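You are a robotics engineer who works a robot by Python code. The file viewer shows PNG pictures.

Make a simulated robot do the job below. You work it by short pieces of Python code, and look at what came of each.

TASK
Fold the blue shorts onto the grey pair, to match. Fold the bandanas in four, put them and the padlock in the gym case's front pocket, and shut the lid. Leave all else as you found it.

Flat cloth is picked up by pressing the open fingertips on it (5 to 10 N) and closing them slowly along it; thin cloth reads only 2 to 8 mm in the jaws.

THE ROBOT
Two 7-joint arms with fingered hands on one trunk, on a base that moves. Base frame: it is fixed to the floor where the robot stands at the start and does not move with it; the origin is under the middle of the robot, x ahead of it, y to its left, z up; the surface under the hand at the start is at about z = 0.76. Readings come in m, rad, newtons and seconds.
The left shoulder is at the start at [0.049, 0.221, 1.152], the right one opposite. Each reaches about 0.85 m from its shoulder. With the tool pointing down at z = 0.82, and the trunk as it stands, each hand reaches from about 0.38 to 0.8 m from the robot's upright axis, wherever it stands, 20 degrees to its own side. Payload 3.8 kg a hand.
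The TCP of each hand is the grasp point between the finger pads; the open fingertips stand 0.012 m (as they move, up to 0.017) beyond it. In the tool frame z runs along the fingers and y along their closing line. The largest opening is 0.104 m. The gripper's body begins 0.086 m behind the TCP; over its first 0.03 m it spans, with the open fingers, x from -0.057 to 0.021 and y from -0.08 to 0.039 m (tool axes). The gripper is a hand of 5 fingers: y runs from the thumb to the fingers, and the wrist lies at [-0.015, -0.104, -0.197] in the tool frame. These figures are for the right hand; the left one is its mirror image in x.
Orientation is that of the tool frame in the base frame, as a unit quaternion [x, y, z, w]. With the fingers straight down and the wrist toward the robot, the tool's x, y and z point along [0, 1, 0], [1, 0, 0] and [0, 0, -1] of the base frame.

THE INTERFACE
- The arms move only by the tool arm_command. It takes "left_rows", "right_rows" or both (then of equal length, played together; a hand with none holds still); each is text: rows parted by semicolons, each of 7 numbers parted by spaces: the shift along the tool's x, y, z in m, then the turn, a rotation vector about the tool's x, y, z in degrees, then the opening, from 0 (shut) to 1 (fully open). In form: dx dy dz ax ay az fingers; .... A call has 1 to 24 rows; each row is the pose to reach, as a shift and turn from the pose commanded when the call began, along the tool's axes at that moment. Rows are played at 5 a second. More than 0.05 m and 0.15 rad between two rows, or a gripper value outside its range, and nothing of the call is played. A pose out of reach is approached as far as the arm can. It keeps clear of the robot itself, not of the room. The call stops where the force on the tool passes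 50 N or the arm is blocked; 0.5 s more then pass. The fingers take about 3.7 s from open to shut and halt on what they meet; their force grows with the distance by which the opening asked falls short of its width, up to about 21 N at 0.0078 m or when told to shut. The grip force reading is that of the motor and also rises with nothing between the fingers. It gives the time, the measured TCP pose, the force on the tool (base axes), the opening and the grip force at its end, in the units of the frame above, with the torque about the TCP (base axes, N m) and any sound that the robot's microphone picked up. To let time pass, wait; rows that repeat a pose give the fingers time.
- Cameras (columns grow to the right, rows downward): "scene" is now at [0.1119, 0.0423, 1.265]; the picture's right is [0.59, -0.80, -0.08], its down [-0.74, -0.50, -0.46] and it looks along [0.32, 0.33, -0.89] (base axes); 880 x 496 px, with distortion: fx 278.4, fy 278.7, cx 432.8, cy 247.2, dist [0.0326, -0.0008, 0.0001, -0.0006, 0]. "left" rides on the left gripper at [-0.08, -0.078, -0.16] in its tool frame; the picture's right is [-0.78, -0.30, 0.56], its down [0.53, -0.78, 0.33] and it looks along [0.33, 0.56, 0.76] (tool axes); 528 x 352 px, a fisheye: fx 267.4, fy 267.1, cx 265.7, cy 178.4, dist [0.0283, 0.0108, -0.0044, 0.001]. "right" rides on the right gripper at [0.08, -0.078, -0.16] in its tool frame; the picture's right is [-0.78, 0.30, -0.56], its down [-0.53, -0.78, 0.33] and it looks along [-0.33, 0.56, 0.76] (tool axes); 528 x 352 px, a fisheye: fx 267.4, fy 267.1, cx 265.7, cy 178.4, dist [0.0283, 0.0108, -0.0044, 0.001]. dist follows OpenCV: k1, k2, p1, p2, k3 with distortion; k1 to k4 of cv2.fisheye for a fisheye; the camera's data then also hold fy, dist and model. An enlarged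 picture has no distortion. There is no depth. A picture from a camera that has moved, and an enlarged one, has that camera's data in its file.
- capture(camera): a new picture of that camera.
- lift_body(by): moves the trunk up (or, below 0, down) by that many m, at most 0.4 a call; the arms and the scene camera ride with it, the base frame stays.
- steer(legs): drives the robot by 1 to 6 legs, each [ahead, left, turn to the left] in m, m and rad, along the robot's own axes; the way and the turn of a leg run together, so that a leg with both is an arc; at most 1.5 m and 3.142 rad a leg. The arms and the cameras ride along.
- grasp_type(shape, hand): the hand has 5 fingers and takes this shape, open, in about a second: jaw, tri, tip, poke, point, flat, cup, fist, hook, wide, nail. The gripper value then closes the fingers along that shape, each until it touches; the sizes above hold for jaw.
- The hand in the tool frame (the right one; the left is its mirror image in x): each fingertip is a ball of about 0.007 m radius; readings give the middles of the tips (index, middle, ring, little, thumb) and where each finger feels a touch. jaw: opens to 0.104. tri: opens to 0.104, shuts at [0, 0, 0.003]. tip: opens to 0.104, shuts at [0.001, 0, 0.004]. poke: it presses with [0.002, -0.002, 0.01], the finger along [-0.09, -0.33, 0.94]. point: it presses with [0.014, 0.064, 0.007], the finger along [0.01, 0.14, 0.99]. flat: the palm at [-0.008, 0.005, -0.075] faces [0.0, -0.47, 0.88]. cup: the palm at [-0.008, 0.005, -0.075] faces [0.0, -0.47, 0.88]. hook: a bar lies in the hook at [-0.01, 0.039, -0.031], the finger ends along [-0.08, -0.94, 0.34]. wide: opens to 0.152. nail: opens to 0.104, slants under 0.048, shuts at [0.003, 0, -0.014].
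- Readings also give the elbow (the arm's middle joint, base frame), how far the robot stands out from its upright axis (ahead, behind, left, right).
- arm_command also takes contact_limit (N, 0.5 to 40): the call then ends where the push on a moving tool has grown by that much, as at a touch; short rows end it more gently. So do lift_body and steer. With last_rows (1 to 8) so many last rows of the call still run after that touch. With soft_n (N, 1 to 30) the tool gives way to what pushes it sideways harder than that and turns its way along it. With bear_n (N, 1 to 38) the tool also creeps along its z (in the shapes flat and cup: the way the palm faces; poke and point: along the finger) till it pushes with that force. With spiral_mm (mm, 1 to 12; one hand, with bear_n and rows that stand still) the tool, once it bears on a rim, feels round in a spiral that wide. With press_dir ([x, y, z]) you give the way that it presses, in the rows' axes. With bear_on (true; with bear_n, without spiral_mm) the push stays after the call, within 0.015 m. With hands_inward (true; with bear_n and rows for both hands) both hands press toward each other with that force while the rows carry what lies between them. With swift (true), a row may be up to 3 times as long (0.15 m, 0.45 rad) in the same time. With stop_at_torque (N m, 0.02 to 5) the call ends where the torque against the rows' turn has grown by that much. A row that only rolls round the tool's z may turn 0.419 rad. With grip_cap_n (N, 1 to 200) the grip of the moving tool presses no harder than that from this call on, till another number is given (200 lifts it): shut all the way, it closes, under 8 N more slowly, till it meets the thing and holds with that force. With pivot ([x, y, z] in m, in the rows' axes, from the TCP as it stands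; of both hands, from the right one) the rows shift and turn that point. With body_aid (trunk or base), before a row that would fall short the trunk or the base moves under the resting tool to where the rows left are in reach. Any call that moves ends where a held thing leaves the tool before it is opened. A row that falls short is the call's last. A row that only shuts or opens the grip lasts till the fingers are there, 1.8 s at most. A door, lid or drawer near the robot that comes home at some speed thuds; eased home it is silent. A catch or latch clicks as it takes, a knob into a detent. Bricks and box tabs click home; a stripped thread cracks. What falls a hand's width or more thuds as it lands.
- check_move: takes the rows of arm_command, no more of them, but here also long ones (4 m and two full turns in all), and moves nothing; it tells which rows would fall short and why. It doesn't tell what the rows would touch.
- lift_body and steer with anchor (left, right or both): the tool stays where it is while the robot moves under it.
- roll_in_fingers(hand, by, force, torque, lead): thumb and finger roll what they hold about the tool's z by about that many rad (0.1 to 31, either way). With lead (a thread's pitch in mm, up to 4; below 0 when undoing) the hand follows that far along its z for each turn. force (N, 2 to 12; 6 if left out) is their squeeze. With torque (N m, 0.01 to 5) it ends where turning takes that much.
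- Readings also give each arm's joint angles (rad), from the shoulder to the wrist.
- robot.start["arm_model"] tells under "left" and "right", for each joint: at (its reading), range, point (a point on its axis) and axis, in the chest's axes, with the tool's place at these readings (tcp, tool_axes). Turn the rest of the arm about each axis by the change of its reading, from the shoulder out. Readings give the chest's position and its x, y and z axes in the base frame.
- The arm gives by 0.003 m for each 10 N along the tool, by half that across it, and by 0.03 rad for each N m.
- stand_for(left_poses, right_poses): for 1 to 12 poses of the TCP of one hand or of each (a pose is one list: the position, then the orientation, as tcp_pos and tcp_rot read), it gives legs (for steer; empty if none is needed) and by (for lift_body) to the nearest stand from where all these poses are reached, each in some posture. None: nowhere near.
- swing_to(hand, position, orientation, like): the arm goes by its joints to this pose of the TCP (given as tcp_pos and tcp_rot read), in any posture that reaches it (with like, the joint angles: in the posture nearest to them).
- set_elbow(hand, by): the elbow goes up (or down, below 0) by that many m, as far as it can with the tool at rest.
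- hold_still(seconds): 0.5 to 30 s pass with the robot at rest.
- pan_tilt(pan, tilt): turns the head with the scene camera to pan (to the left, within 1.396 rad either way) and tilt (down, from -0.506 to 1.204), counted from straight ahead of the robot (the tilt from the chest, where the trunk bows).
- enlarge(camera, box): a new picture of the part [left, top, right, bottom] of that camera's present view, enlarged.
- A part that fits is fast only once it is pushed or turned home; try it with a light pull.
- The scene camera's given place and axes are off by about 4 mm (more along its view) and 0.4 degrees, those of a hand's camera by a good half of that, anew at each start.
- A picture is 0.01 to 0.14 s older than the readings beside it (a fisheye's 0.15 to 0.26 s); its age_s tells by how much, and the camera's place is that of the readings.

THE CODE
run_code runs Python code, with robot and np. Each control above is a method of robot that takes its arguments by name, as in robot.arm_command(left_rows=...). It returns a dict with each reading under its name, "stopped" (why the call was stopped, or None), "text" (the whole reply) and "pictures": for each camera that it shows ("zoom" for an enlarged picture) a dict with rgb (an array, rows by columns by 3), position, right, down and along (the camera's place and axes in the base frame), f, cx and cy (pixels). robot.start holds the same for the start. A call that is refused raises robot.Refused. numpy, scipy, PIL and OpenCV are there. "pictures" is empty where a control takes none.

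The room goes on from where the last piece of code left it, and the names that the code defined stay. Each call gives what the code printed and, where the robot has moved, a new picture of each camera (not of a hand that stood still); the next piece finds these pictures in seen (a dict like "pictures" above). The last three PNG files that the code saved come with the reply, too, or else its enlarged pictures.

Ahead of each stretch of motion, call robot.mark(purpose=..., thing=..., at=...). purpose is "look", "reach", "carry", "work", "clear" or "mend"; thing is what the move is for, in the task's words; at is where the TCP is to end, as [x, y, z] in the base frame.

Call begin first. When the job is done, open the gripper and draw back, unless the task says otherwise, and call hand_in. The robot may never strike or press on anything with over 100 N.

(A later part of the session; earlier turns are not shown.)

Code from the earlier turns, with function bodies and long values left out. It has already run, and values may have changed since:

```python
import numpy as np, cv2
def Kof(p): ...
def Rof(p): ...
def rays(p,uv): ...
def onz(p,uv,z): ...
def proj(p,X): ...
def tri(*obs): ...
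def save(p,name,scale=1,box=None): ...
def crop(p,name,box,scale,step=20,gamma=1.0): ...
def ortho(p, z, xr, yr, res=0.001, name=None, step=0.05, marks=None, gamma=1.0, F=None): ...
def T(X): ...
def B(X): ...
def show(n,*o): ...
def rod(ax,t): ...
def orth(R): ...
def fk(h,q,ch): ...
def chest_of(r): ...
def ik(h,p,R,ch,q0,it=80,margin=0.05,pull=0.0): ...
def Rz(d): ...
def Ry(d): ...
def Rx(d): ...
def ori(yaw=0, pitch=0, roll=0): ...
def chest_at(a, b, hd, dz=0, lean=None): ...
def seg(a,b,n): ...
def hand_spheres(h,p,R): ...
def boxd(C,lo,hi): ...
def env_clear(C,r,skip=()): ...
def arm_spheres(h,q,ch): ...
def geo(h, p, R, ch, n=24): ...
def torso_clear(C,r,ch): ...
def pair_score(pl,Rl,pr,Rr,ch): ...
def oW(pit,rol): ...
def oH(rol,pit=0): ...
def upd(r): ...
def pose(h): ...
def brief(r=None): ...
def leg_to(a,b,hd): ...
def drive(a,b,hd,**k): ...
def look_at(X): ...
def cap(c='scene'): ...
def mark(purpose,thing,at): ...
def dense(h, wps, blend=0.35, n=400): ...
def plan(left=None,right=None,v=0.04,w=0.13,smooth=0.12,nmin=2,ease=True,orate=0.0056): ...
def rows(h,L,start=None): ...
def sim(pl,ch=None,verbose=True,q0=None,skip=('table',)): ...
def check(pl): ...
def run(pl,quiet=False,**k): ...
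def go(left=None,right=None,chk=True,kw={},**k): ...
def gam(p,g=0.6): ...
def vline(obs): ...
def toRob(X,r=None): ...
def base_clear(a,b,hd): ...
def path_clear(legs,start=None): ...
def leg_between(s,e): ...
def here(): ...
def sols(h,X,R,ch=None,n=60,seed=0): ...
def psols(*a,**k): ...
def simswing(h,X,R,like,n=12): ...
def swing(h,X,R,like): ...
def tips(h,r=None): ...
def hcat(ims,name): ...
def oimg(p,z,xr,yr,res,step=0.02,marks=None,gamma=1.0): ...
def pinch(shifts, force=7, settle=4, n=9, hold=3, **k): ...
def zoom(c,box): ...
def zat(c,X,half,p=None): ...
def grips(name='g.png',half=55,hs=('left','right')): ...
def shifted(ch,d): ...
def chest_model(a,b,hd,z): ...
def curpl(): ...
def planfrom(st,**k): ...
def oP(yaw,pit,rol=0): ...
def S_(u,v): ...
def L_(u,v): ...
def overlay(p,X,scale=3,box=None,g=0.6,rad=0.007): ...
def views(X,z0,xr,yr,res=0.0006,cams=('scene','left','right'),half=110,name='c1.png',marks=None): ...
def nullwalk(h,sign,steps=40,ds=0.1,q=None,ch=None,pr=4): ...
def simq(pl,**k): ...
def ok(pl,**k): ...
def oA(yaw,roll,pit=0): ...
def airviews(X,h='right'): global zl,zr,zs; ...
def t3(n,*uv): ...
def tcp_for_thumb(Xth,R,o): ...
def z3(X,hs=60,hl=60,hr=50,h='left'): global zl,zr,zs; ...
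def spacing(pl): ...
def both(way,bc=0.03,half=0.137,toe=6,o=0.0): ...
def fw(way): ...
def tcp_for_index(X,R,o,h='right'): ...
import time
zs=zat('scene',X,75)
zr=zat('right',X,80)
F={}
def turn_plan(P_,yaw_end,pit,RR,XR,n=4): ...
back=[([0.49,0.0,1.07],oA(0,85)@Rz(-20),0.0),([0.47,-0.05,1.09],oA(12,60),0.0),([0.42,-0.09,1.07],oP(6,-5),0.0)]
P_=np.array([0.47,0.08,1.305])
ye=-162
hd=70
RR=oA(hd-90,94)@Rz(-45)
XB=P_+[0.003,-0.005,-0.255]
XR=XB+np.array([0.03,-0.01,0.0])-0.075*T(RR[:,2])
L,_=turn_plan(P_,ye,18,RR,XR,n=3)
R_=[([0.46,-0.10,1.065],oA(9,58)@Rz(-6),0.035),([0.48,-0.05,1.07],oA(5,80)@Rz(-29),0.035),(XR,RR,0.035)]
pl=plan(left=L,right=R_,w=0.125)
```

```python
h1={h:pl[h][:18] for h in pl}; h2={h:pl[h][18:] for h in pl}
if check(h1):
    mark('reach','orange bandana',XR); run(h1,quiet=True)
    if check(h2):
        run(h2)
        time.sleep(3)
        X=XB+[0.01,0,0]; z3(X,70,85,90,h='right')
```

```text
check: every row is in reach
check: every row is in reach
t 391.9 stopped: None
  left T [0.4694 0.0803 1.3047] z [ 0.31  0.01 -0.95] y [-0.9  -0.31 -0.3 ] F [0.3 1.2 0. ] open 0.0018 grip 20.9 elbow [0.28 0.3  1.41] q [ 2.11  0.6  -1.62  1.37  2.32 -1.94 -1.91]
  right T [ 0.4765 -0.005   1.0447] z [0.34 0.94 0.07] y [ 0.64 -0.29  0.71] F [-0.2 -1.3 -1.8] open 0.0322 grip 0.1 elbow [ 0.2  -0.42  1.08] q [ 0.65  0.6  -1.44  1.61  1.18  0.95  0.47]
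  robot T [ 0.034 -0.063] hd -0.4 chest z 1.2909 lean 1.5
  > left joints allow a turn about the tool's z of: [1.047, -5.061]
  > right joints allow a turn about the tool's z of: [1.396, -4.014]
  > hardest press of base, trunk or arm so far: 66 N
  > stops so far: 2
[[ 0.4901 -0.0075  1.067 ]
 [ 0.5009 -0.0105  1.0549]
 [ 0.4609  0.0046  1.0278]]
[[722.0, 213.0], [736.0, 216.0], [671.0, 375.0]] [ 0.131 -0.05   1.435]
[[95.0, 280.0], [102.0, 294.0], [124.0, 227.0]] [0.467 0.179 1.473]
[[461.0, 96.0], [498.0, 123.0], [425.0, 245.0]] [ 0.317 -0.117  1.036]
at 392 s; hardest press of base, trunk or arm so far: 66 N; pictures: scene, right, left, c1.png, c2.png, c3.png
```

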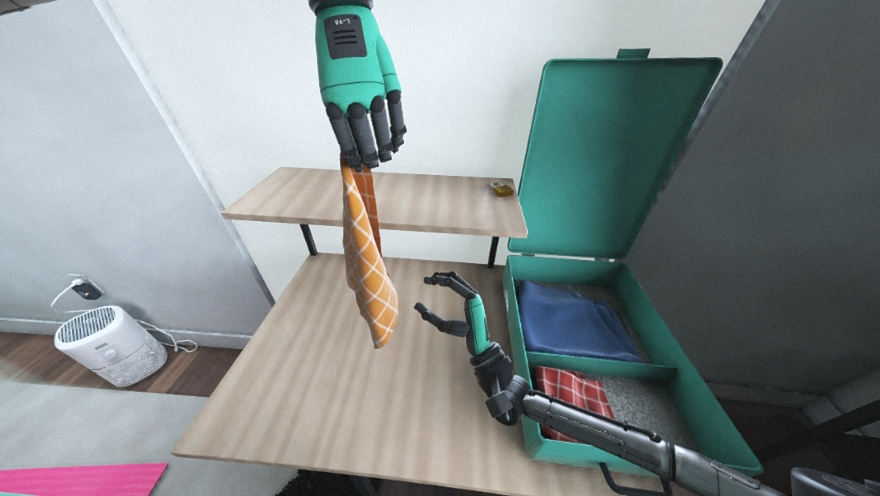

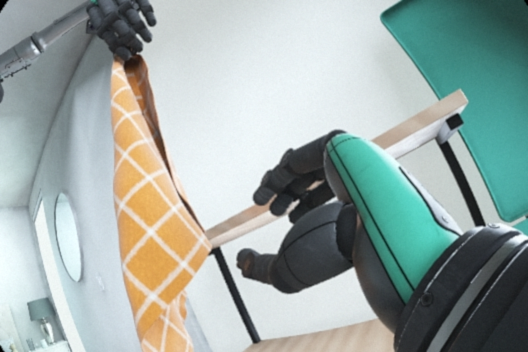

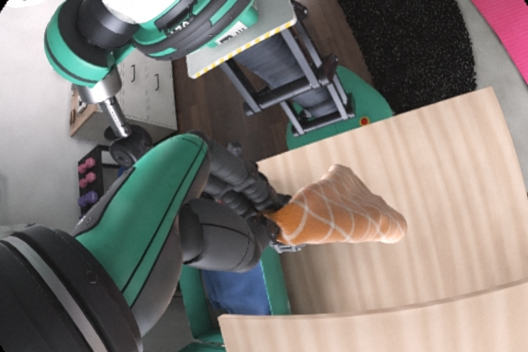

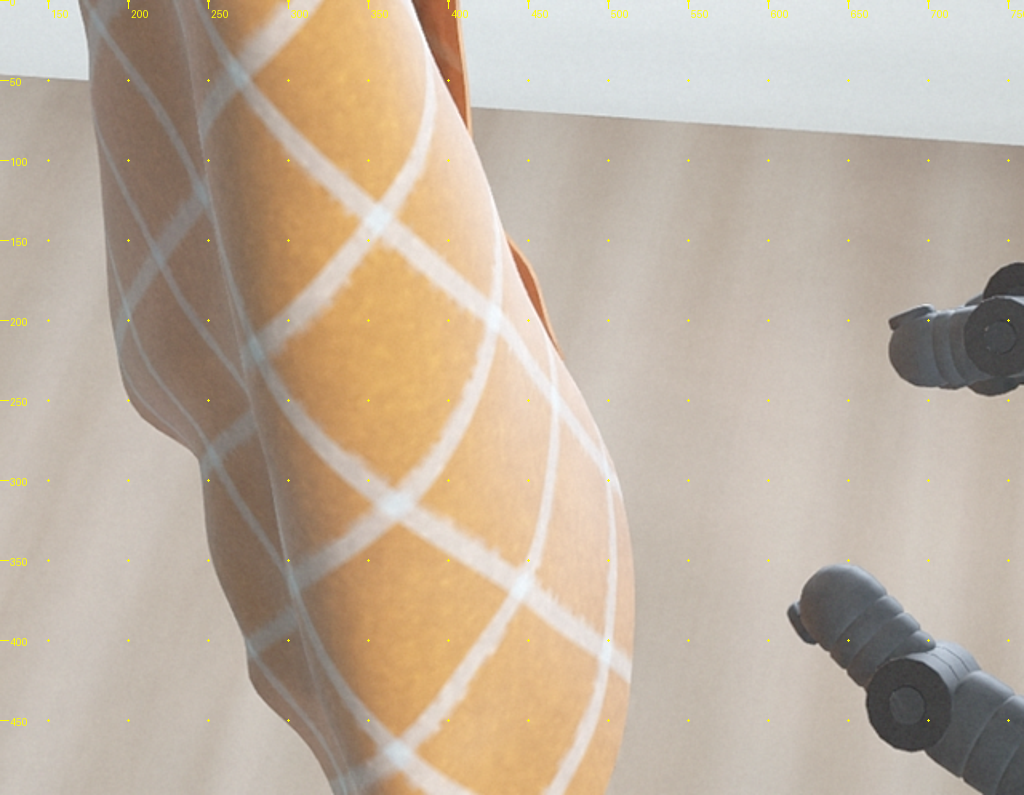

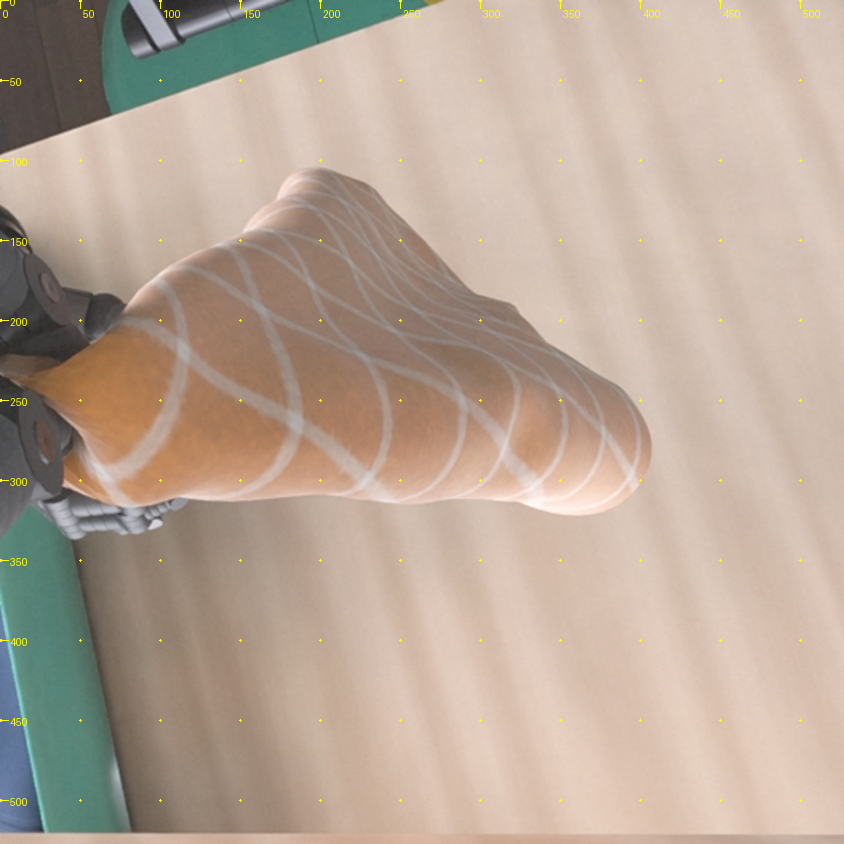

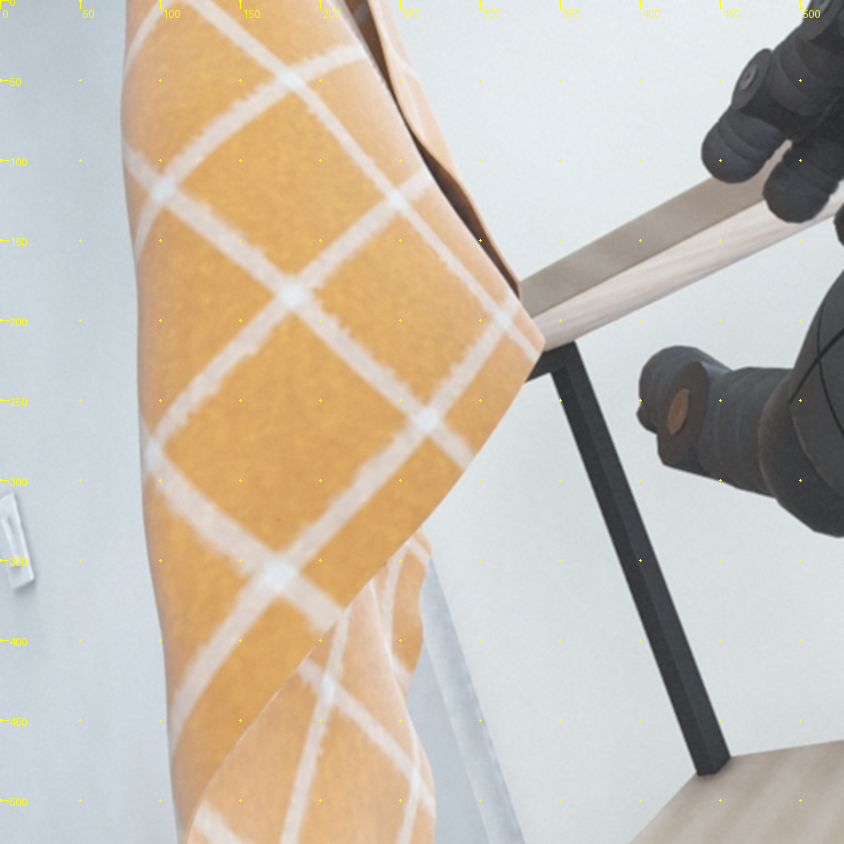

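```python
G={}
for n,a_,b_ in [('p1',(447,364),(182,184)),('p2',(499,408),(247,122)),('p3',(367,469),(95,283)),('p4',(367,314),(101,118)),('p5',(465,240),(180,50)),('q1',(499,408),(266,262)),('q2',(499,298),(247,122)),('q3',(447,364),(266,262)),('q4',(367,469),(174,357))]:
    G[n]=t3(n,a_,None,b_)
p0=np.array([0.4851,0.0701,1.22]); p1=T(pose('left')[0])
def pred(ang): return {k:p1+Rz(ang)@(v-p0) for k,v in F.items()}
Fp=pred(120)
for k in ('B','e2','e3','x11','x21','x31','Dlobe','A'): print(k,Fp[k].round(3),proj(zs,B(Fp[k])).round(0),proj(zr,B(Fp[k])).round(0))
a=zat('scene',[0.45,0.07,1.03],120); b=zat('right',[0.46,0.07,1.08],150)
hcat([overlay(a,[Fp[k] for k in ('B','e2','e3','x21','x31','Dlobe','A')],scale=1.5,box=(250,0,650,497),g=0.9,rad=0.003),overlay(b,[Fp[k] for k in ('B','e2','e3','x21','x31','Dlobe','A')],scale=1.4,g=0.9,rad=0.003)],'c1.png')
```

```text
p1 [0.4261 0.0574 1.0705] [0.002, 0.002]
p2 [0.4219 0.0333 1.0733] [0.0136, 0.0136]
p3 [0.4047 0.0759 1.0521] [0.0022, 0.0022]
p4 [0.4164 0.0726 1.0993] [0.0019, 0.0019]
p5 [0.433  0.0498 1.1111] [0.0021, 0.0021]
q1 [0.4378 0.048  1.0396] [0.0028, 0.0028]
q2 [0.4422 0.0442 1.0817] [0.0039, 0.0039]
q3 [0.4513 0.066  1.0402] [0.0028, 0.0028]
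q4 [0.4249 0.0849 1.0241] [0.0026, 0.0026]
B [0.472 0.075 1.049] [437. 278.] [284. 232.]
e2 [0.469 0.081 1.096] [393. 169.] [230. 122.]
e3 [0.469 0.081 1.13 ] [377.  76.] [204.  42.]
x11 [0.484 0.084 1.06 ] [413. 222.] [286. 206.]
x21 [0.511 0.1   1.055] [384. 166.] [314. 213.]
x31 [0.537 0.123 1.054] [337. 107.] [324. 215.]
Dlobe [0.452 0.069 1.037] [445. 361.] [259. 281.]
A [0.411 0.126 0.912] [282. 704.] [152. 823.]
at 392 s; hardest press of base, trunk or arm so far: 66 N; pictures: c1.png
```

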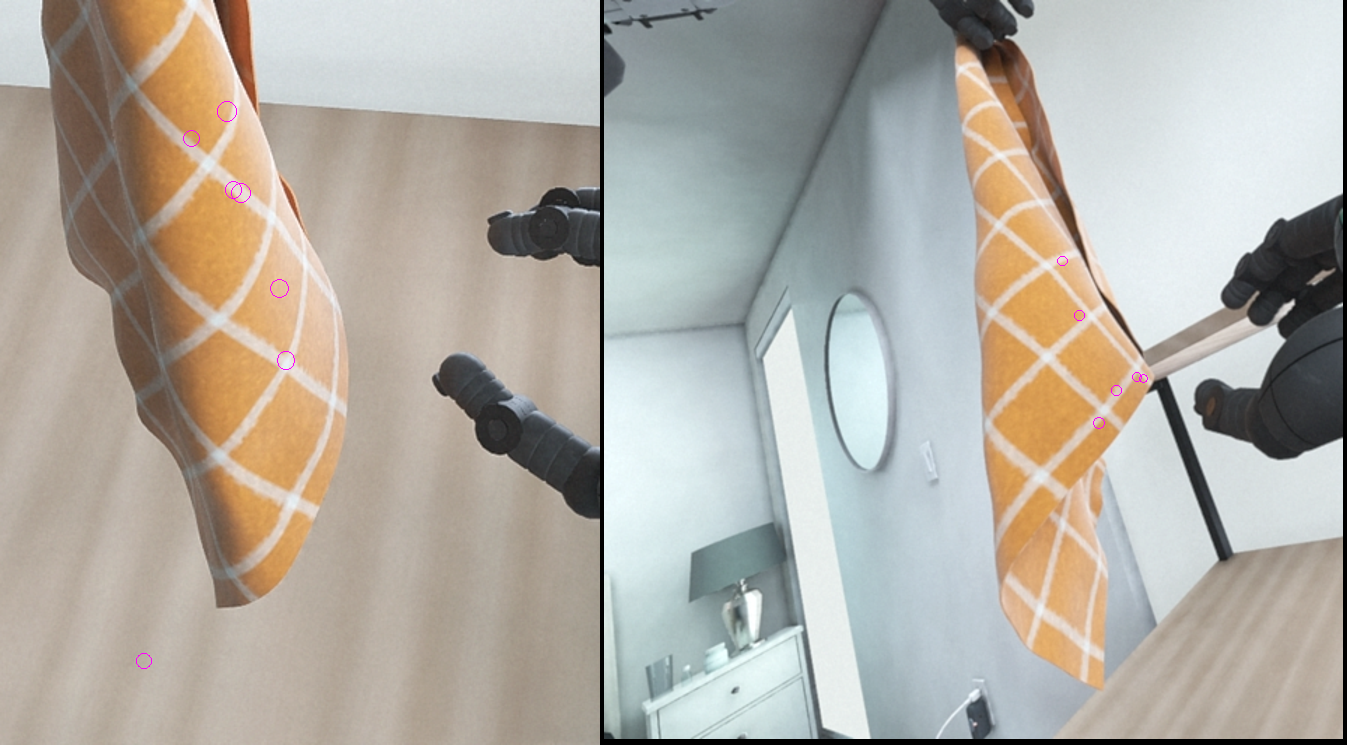

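```python
a=zat('scene',[0.47,0.06,1.09],40); b=zat('right',[0.47,0.06,1.08],55)
crop(a,'c1.png',(250,0,650,497),2,step=50,gamma=0.9); crop(b,'c2.png',(0,0,528,528),1.8,step=50,gamma=0.8)
def curve_match(pa,ca,pb,cb):
    cb=np.array(cb,float); t=np.linspace(0,len(cb)-1,120); C=np.c_[np.interp(t,range(len(cb)),cb[:,0]),np.interp(t,range(len(cb)),cb[:,1])]
    for u in ca:
        best=min((tri((pa,u),(pb,tuple(c)))+(c,) for c in C),key=lambda r:r[1][0]); print(u,best[2].round(0),T(best[0]).round(4),best[1][0])
curve_match(zs,[(408,0),(413,50),(437,148),(452,172),(462,200),(470,225)],zr,[(230,0),(240,40),(250,68),(262,88),(285,112),(305,145),(325,180)])
```

```text
(408, 0) [230.   0.] [0.4817 0.0742 1.1463] 0.0001
(413, 50) [239.  34.] [0.4802 0.0743 1.1304] 0.0
(437, 148) [313. 159.] [0.5007 0.0788 1.0745] 0.0
(452, 172) [320. 171.] [0.4978 0.0743 1.068 ] 0.0
(462, 200) [325. 180.] [0.493  0.0697 1.0626] 0.0013
(470, 225) [325. 180.] [0.4862 0.0647 1.0611] 0.0029
at 392 s; hardest press of base, trunk or arm so far: 66 N; pictures: c1.png, c2.png
```

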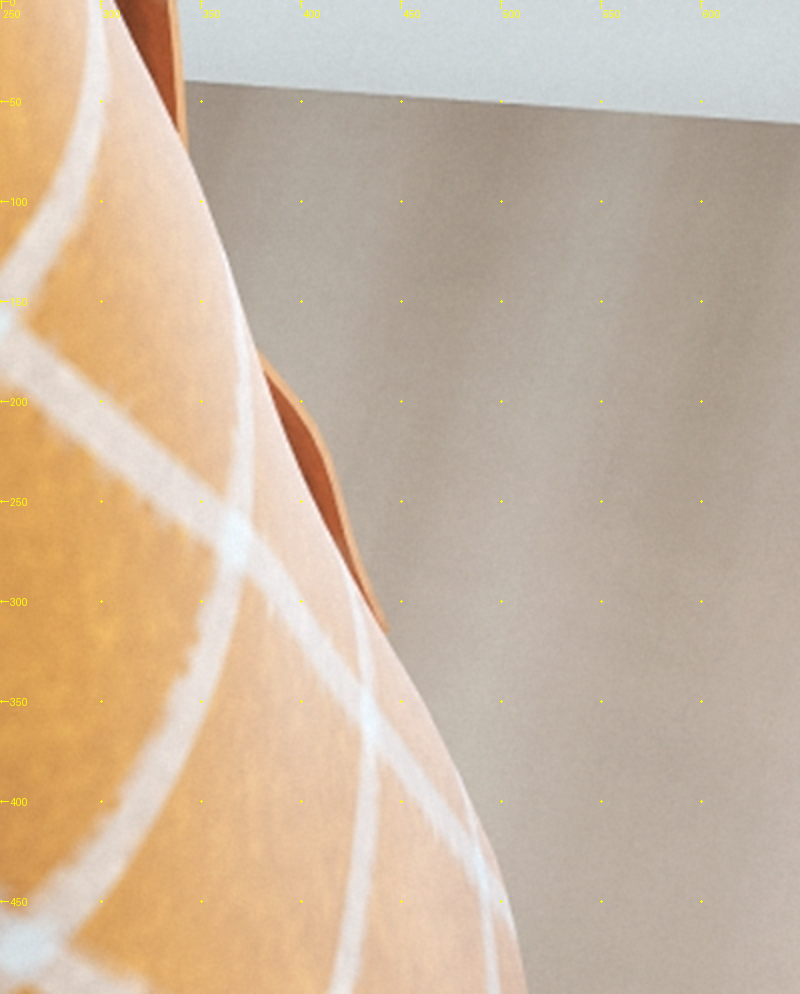

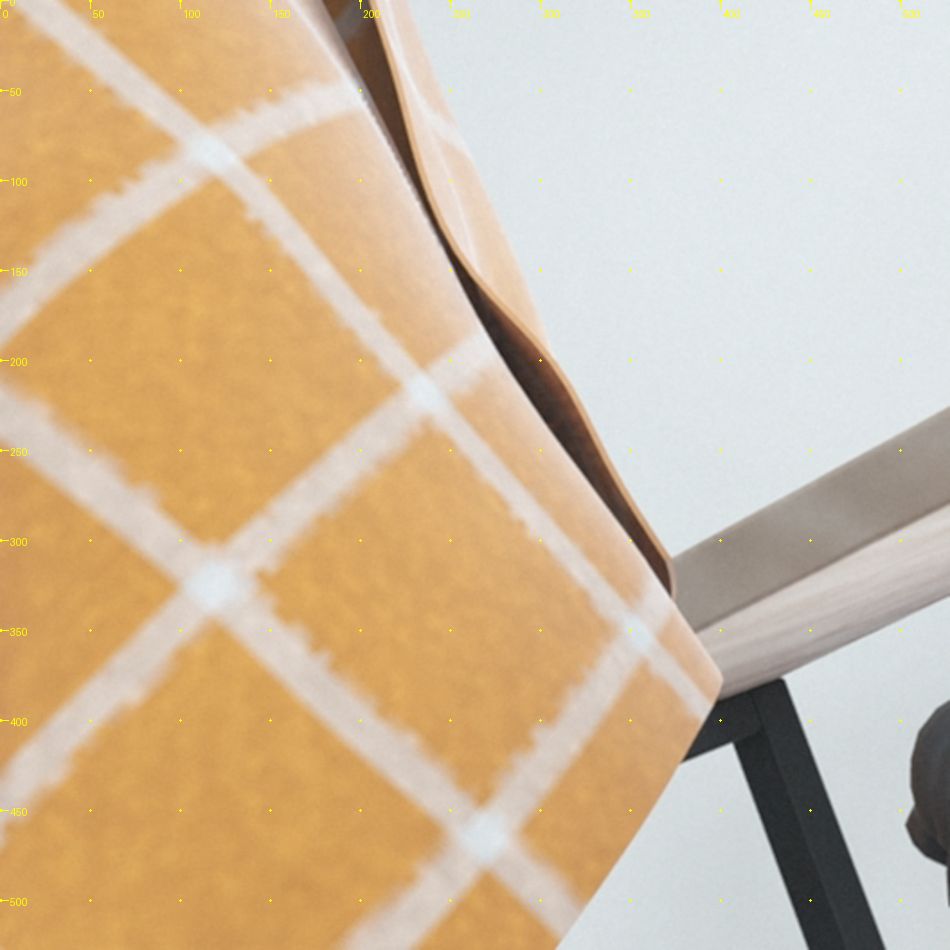

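```python
a=zat('scene',[0.46,0.08,1.20],95); b=zat('right',[0.46,0.08,1.19],95)
crop(a,'c1.png',(280,0,600,497),2,step=50,gamma=0.9); crop(b,'c2.png',(0,0,528,528),1.8,step=50,gamma=0.8)
```

```text
at 392 s; hardest press of base, trunk or arm so far: 66 N; pictures: c1.png, c2.png
```

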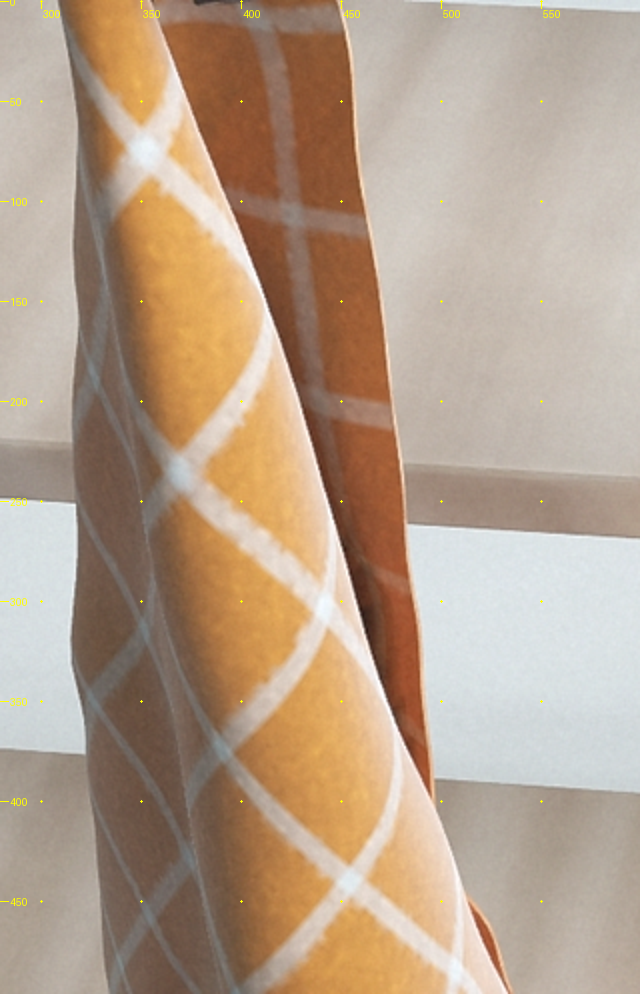

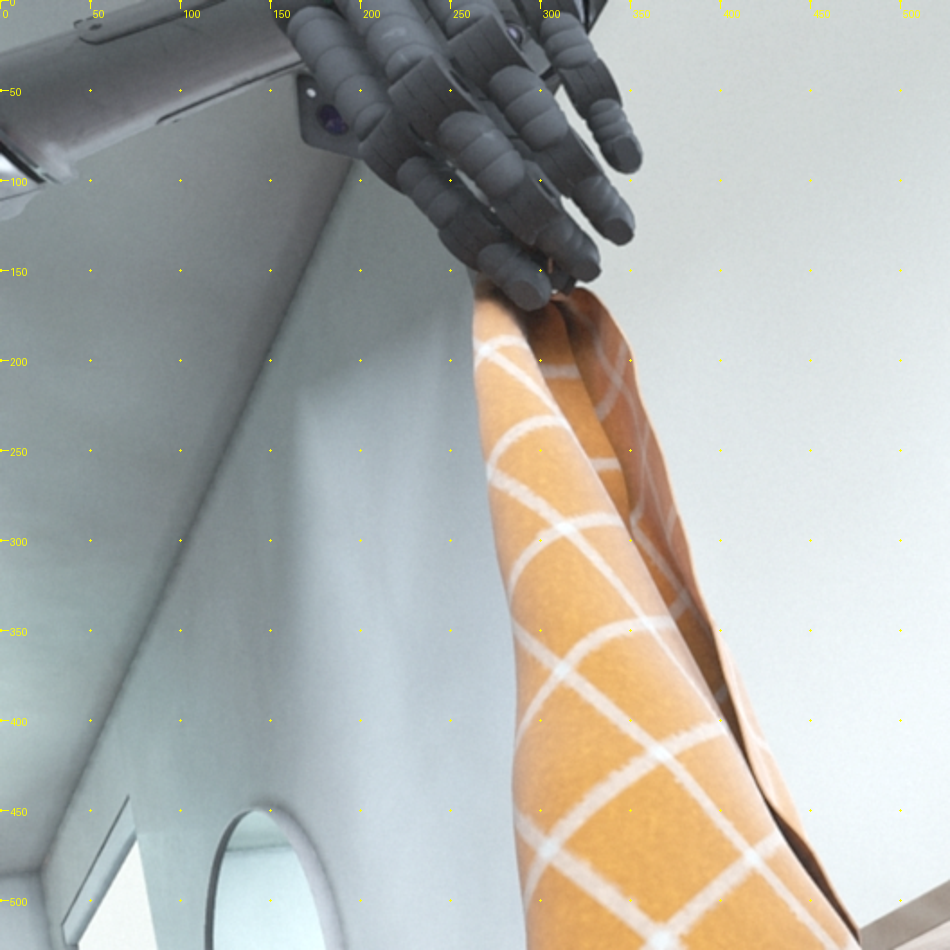

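```python
edge_r=[(330,162),(341,180),(350,205),(359,235),(368,262),(385,320),(398,368),(412,415),(425,445)]
curve_match(a,[(452,10),(456,60),(462,112),(468,160),(474,208),(483,293),(491,368),(496,400)],b,edge_r)
print('line 1'); curve_match(a,[(412,5),(426,106),(437,198)],b,[(318,168),(340,210),(352,250),(362,280),(378,335)])
print('D lobe silhouettes, nearest points'); curve_match(a,[(385,75),(412,150),(440,225),(455,275),(480,360),(500,410)],b,[(293,190),(315,232),(345,290),(375,345),(400,398),(432,460)])
for n,u,v in [('c1',(352,73),(272,194)),('c2',(369,234),(270,262)),('c3',(441,303),(313,293)),('c4',(453,439),(312,372))]:
    X,e=tri((a,u),(b,v)); print(n,T(X).round(4),e)
print(tips('right')[[0,4]]); t3('thumb',(647,379),None,(424,243)); t3('index',(700,217),None,(459,95))
```

```text
(452, 10) [343. 185.] [0.4806 0.0708 1.2732] 0.0
(456, 60) [352. 212.] [0.4823 0.0724 1.2561] 0.0
(462, 112) [360. 237.] [0.4823 0.073  1.2382] 0.0
(468, 160) [369. 264.] [0.4828 0.0736 1.2205] 0.0
(474, 208) [377. 291.] [0.4825 0.0739 1.2022] 0.0
(483, 293) [392. 345.] [0.4813 0.0747 1.168 ] 0.0002
(491, 368) [408. 402.] [0.4811 0.0761 1.1339] 0.0
(496, 400) [419. 431.] [0.4823 0.0766 1.1172] 0.0
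line 1
(412, 5) [335. 200.] [0.4825 0.0836 1.2733] 0.0
(426, 106) [352. 251.] [0.4844 0.0852 1.2386] 0.0001
(437, 198) [369. 304.] [0.4857 0.0873 1.2033] 0.0001
D lobe silhouettes, nearest points
(385, 75) [305. 213.] [0.4638 0.0882 1.2597] 0.0001
(412, 150) [324. 250.] [0.4663 0.0851 1.2331] 0.0001
(440, 225) [346. 291.] [0.4688 0.0813 1.204 ] 0.0
(455, 275) [366. 328.] [0.4733 0.0808 1.1809] 0.0001
(480, 360) [399. 395.] [0.479  0.0789 1.1392] 0.0001
(500, 410) [419. 434.] [0.4798 0.0747 1.1146] 0.0001
c1 [0.449 0.091 1.268] [0.0007, 0.0007]
c2 [0.4383 0.0915 1.2205] [0.0005, 0.0005]
c3 [0.4445 0.0749 1.1919] [0.0011, 0.0011]
c4 [0.4317 0.0737 1.146 ] [0.0016, 0.0016]
[[ 0.4901 -0.0075  1.067 ]
 [ 0.4609  0.0046  1.0278]]
thumb [0.4622 0.0095 1.0271] [0.0031, 0.0031]
index [ 0.4901 -0.0037  1.0669] [0.003, 0.003]
at 392 s; hardest press of base, trunk or arm so far: 66 N; pictures: none, as the robot has not moved
```

```python
def RH(hd,rol=92,sp=-45): return oA(hd-90,rol)@Rz(sp)
off=np.array([0.001,0.005,0.0]); o=0.035
def at(th,R): return (tcp_for_thumb(np.array(th)-off,R,o),R,o)
pre=[at([0.462,0.025,1.12],RH(84)),at([0.468,0.052,1.195],RH(93))]
rest=[at([0.476,0.088,1.195],RH(93)),at([0.482,0.086,1.15],RH(90)),at([0.490,0.080,1.11],RH(84)),at([0.500,0.068,1.075],RH(78))]
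sim(plan(right=pre+rest[:1])); sim(plan(right=pre+rest))
pl=plan(right=pre,v=0.03); sim(pl)
if check(pl):
    mark('reach','orange bandana',pre[-1][0]); run(pl)
    z3(np.array([0.475,0.07,1.20]),55,60,70,h='right')
```

```text
8 rows {'right env': (0.027, 'caseL', 0.0), 'right err': (-0.0001, 0.0), 'right torso': (0.119, 7.0), 'arms': (0.08, 7.0)} {'right': array([ 1.08,  0.54, -1.45,  1.7 ,  1.16,  0.56,  0.87])}
11 rows {'right env': (0.027, 'caseL', 0.0), 'right err': (-0.0, 0.0), 'right torso': (0.103, 10.0), 'arms': (0.091, 5.0)} {'right': array([ 0.82,  0.48, -1.43,  1.52,  1.17,  0.75,  0.6 ])}
9 rows {'right env': (0.026, 'caseL', 0.0), 'right err': (-0.0, 0.0), 'right torso': (0.119, 0.0), 'arms': (0.086, 8.0)} {'right': array([ 1.09,  0.66, -1.46,  1.78,  1.14,  0.59,  0.91])}
check: every row is in reach
t 394.3 stopped: None
  left T [0.4697 0.0803 1.3043] z [ 0.31  0.01 -0.95] y [-0.9  -0.31 -0.3 ] F [0.3 0.8 0.2] open 0.0018 grip 21.0 elbow [0.28 0.3  1.41] q [ 2.11  0.6  -1.63  1.37  2.32 -1.94 -1.91]
  right T [0.4858 0.0433 1.2129] z [-0.05  1.    0.03] y [0.71 0.01 0.71] F [-1.4 -0.9 -3.2] open 0.0322 grip 0.1 elbow [ 0.27 -0.44  1.17] q [ 1.09  0.66 -1.47  1.78  1.14  0.58  0.91]
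  robot T [ 0.034 -0.063] hd -0.4 chest z 1.2909 lean 1.5
  > right joints allow a turn about the tool's z of: [0.349, -4.538]
  > hardest press of base, trunk or arm so far: 66 N
  > stops so far: 2
[[0.4992 0.0472 1.235 ]
 [0.5104 0.0482 1.2228]
 [0.4676 0.0454 1.196 ]]
[[571.0, 30.0], [584.0, 59.0], [564.0, 299.0]] [ 0.131 -0.05   1.435]
[[136.0, 379.0], [171.0, 413.0], [168.0, 237.0]] [0.467 0.179 1.472]
[[356.0, 45.0], [408.0, 82.0], [306.0, 253.0]] [ 0.382 -0.123  1.21 ]
at 394 s; hardest press of base, trunk or arm so far: 66 N; pictures: scene, right, c1.png, c2.png, c3.png
```

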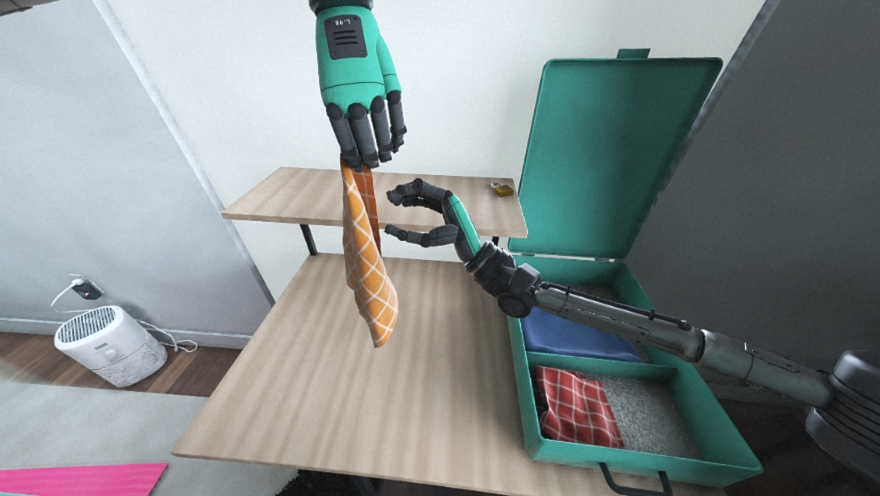

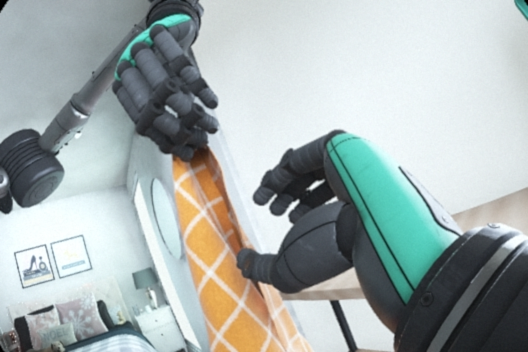

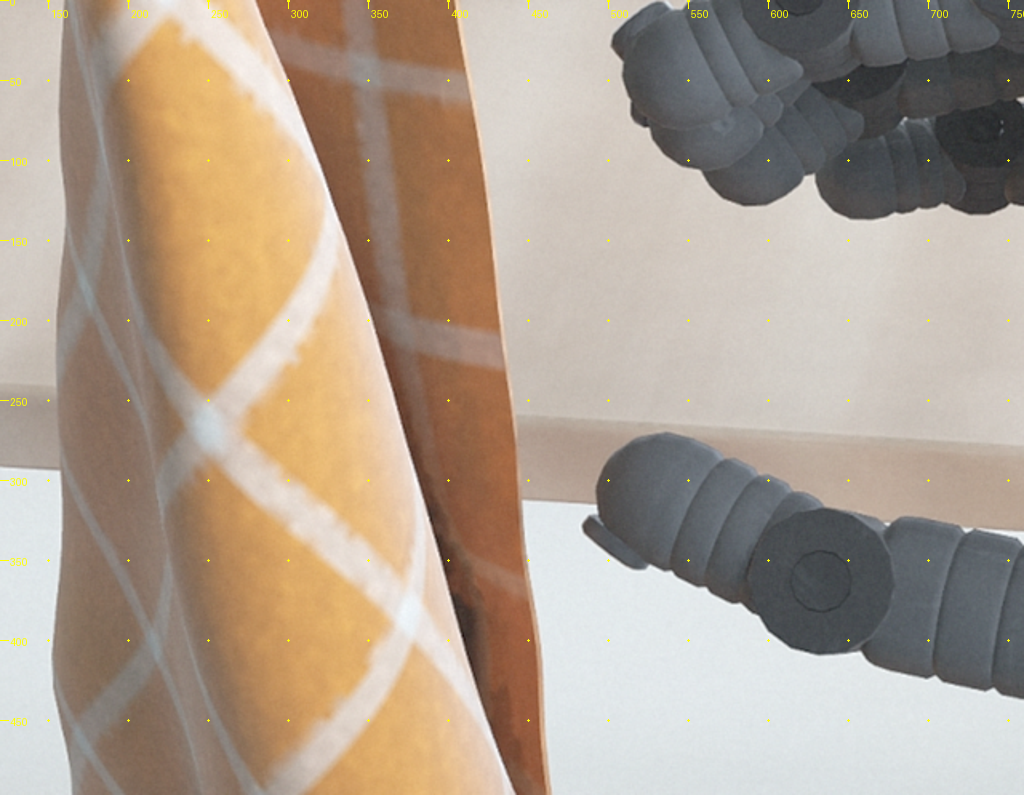

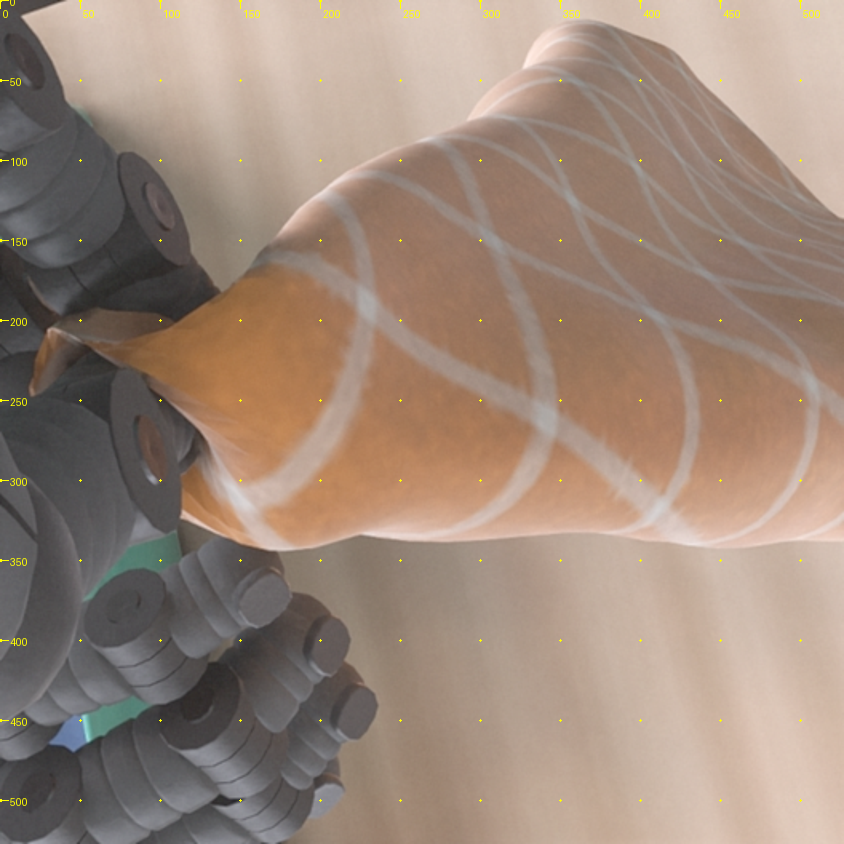

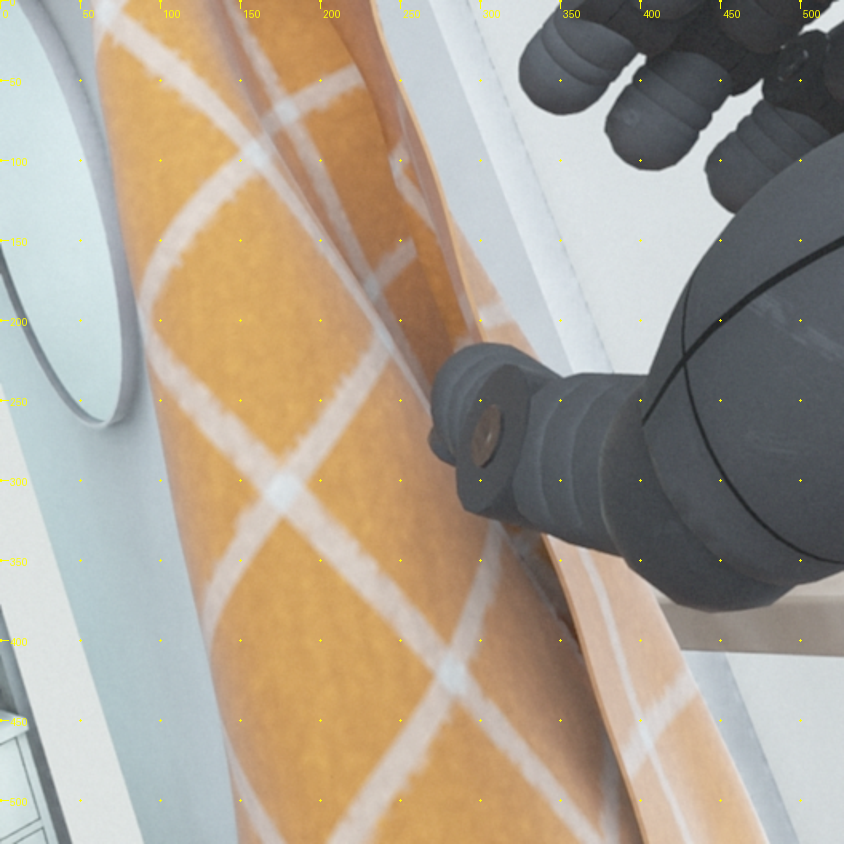

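```python
edge_r=[(232,0),(248,60),(268,125),(292,190),(318,265),(342,340),(362,410),(378,470),(398,528)]
curve_match(zs,[(413,58),(434,222),(448,367),(462,480)],zr,edge_r)
th=t3('thumb',(537,310),None,(303,246)); t3('index',(553,45),None,(354,42)); print(tips('right')[[4,0]])
t3('c3',(375,387),None,(176,306)); t3('c2',(249,265),None,(92,200))
```

```text
(413, 58) [256.  87.] [0.4843 0.0733 1.2358] 0.0001
(434, 222) [303. 222.] [0.4841 0.0738 1.2005] 0.0
(448, 367) [348. 362.] [0.4836 0.0752 1.1663] 0.0002
(462, 480) [385. 489.] [0.4817 0.0754 1.1379] 0.0001
thumb [0.468  0.0498 1.1955] [0.0023, 0.0023]
index [0.4985 0.0493 1.2343] [0.0023, 0.0023]
[[0.4676 0.0454 1.196 ]
 [0.4992 0.0472 1.235 ]]
c3 [0.4465 0.0753 1.1924] [0.0029, 0.0029]
c2 [0.4408 0.0915 1.2215] [0.0028, 0.0028]
at 394 s; hardest press of base, trunk or arm so far: 66 N; pictures: none, as the robot has not moved
```

```python
rest=[at([0.472,0.075,1.198],RH(93)),at([0.476,0.090,1.195],RH(93)),at([0.483,0.089,1.15],RH(90)),at([0.491,0.084,1.11],RH(85)),at([0.500,0.074,1.082],RH(80))]
pl=plan(right=rest,v=0.013); sim(pl)
if check(pl):
    mark('reach','orange bandana',rest[-1][0]); run(pl)
    z3(np.array([0.495,0.065,1.09]),55,60,70,h='right')
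```

```text
15 rows {'right env': (0.063, 'shelf', 13.0), 'right err': (-0.0002, 4.0), 'right torso': (0.103, 13.0), 'arms': (0.079, 2.0)} {'right': array([ 0.85,  0.47, -1.45,  1.51,  1.16,  0.74,  0.64])}
check: every row is in reach
t 397.5 stopped: None
  left T [0.4698 0.0804 1.3043] z [ 0.31  0.01 -0.95] y [-0.9  -0.31 -0.3 ] F [ 0.2  1.  -0.3] open 0.0018 grip 21.6 elbow [0.28 0.3  1.41] q [ 2.11  0.6  -1.62  1.37  2.32 -1.94 -1.91]
  right T [0.5152 0.0616 1.0994] z [0.17 0.98 0.04] y [ 0.69 -0.15  0.71] F [-0.6 -1.2 -2.3] open 0.0322 grip 0.1 elbow [ 0.25 -0.39  1.11] q [ 0.85  0.47 -1.44  1.52  1.16  0.74  0.65]
  robot T [ 0.034 -0.063] hd -0.4 chest z 1.2906 lean 1.5
  > right joints allow a turn about the tool's z of: [1.222, -6.283]
  > hardest press of base, trunk or arm so far: 66 N
  > stops so far: 2
[[0.5291 0.0623 1.1215]
 [0.5402 0.0608 1.1093]
 [0.4979 0.0678 1.0825]]
[[474.0, 54.0], [494.0, 67.0], [437.0, 270.0]] [ 0.131 -0.05   1.435]
[[234.0, 359.0], [248.0, 384.0], [256.0, 250.0]] [0.467 0.179 1.472]
[[341.0, 63.0], [394.0, 101.0], [290.0, 275.0]] [ 0.377 -0.077  1.096]
at 398 s; hardest press of base, trunk or arm so far: 66 N; pictures: scene, right, c1.png, c2.png, c3.png
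```

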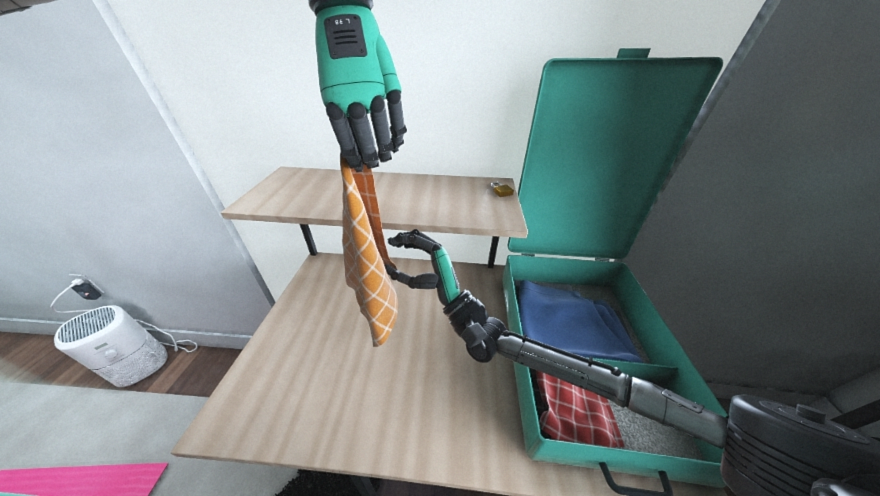

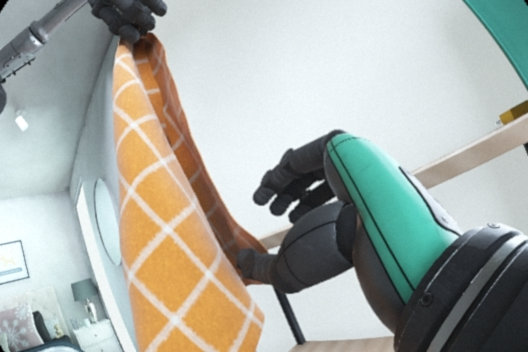

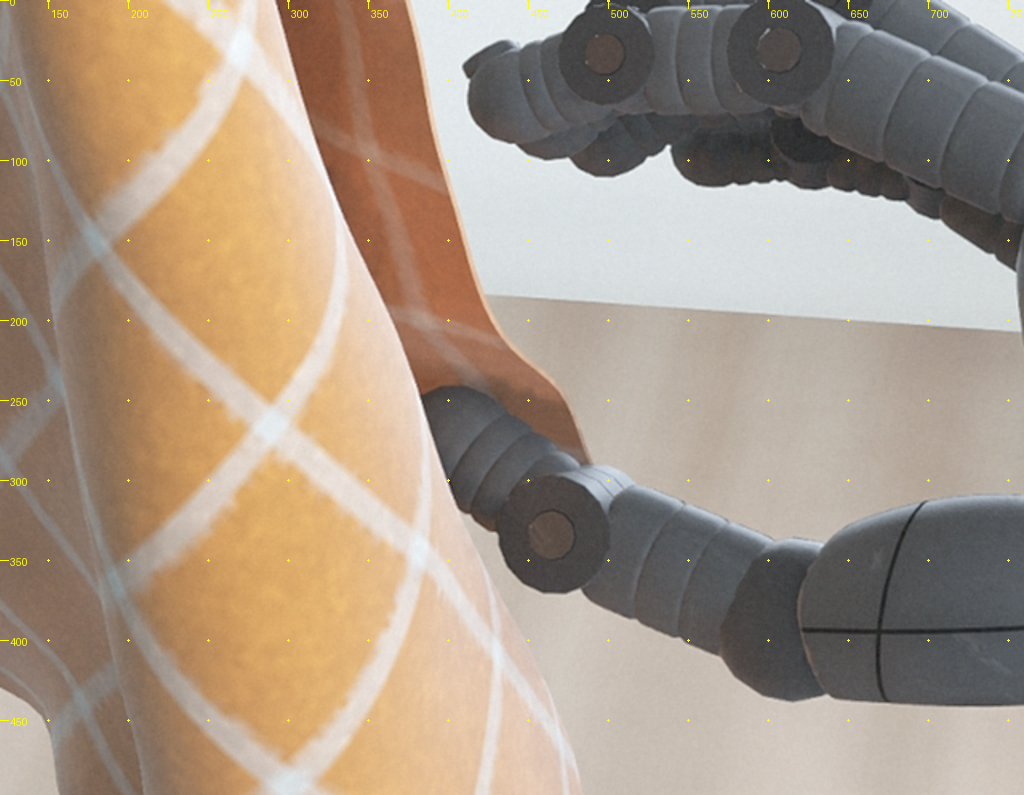

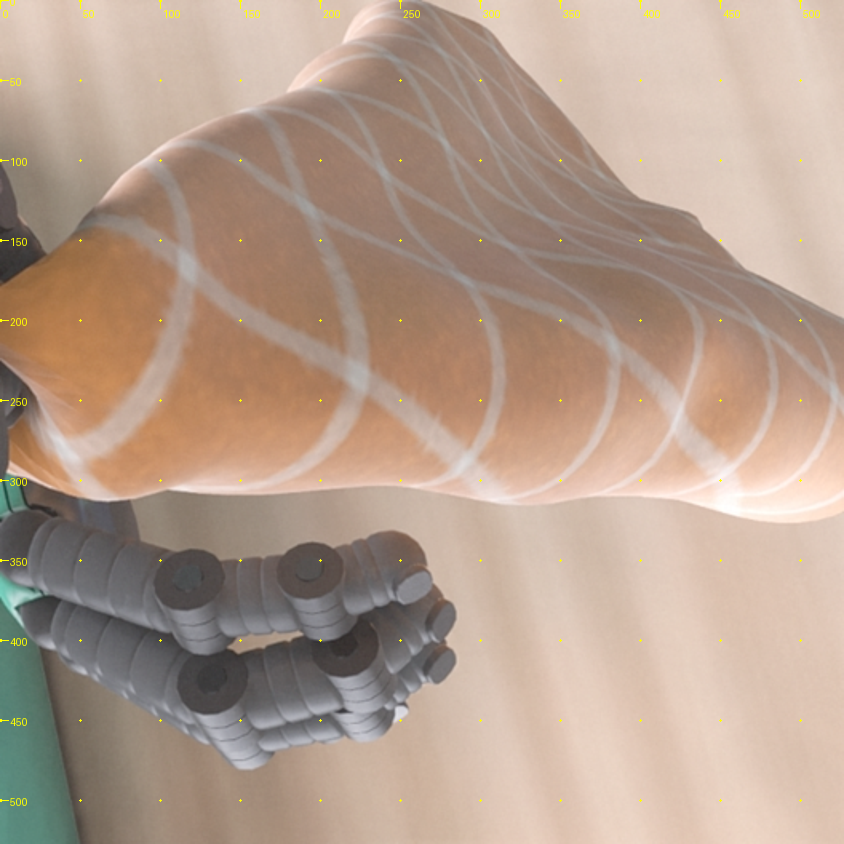

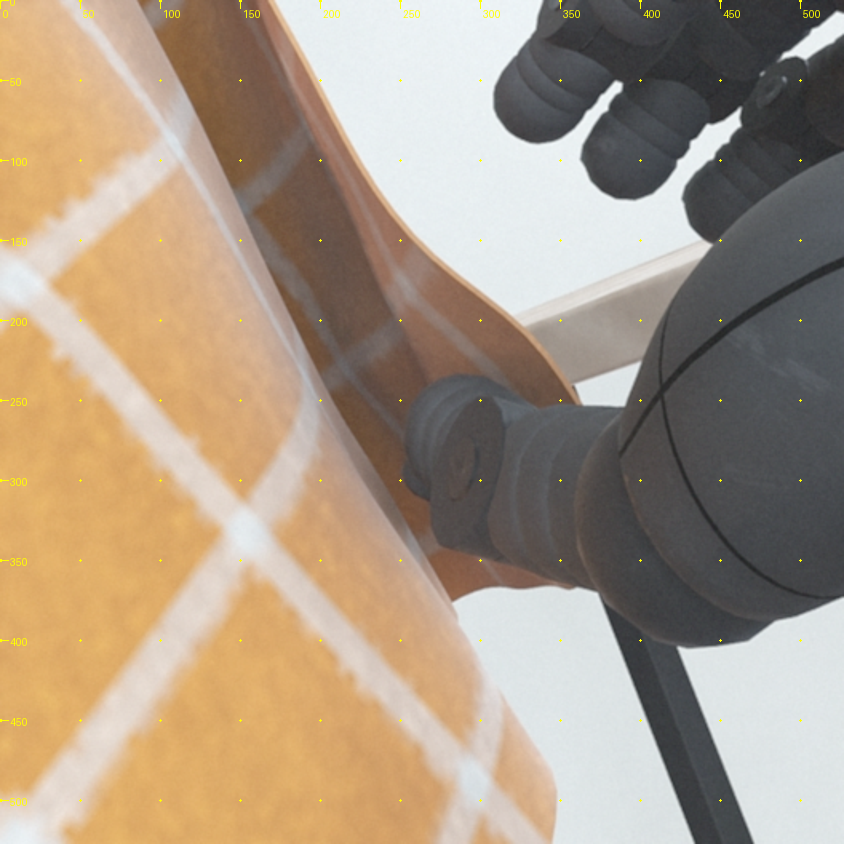

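```python
p,R=pose('right')
pts={'e2':t3('e2',(434,212),None,(266,160)),'x12':t3('x12',(382,196),None,(253,180)),'bend':t3('bend',(466,238),None,(330,208)),'low':t3('edge low',(485,285),None,(364,255)),'th':t3('thumb',(409,270),None,(287,268)),'ix':t3('index',(441,60),None,(338,60))}
for k,v in pts.items(): print(k,((B(v)-B(pts['th']))@R).round(4))
```

```text
e2 [0.4963 0.0642 1.1044] [0.0025, 0.0025]
x12 [0.5029 0.0781 1.1021] [0.0024, 0.0024]
bend [0.5038 0.0596 1.0906] [0.0028, 0.0028]
edge low [0.5021 0.055  1.0792] [0.004, 0.004]
thumb [0.5    0.0734 1.0824] [0.0022, 0.0022]
index [0.53   0.0676 1.1215] [0.0032, 0.0032]
e2 [ 0.0173  0.0144 -0.0089]
x12 [0.0124 0.0153 0.0058]
bend [ 0.0018  0.0104 -0.0127]
low [-0.0055  0.0019 -0.0179]
th [0. 0. 0.]
ix [0.0061 0.0493 0.0009]
at 398 s; hardest press of base, trunk or arm so far: 66 N; pictures: none, as the robot has not moved
```

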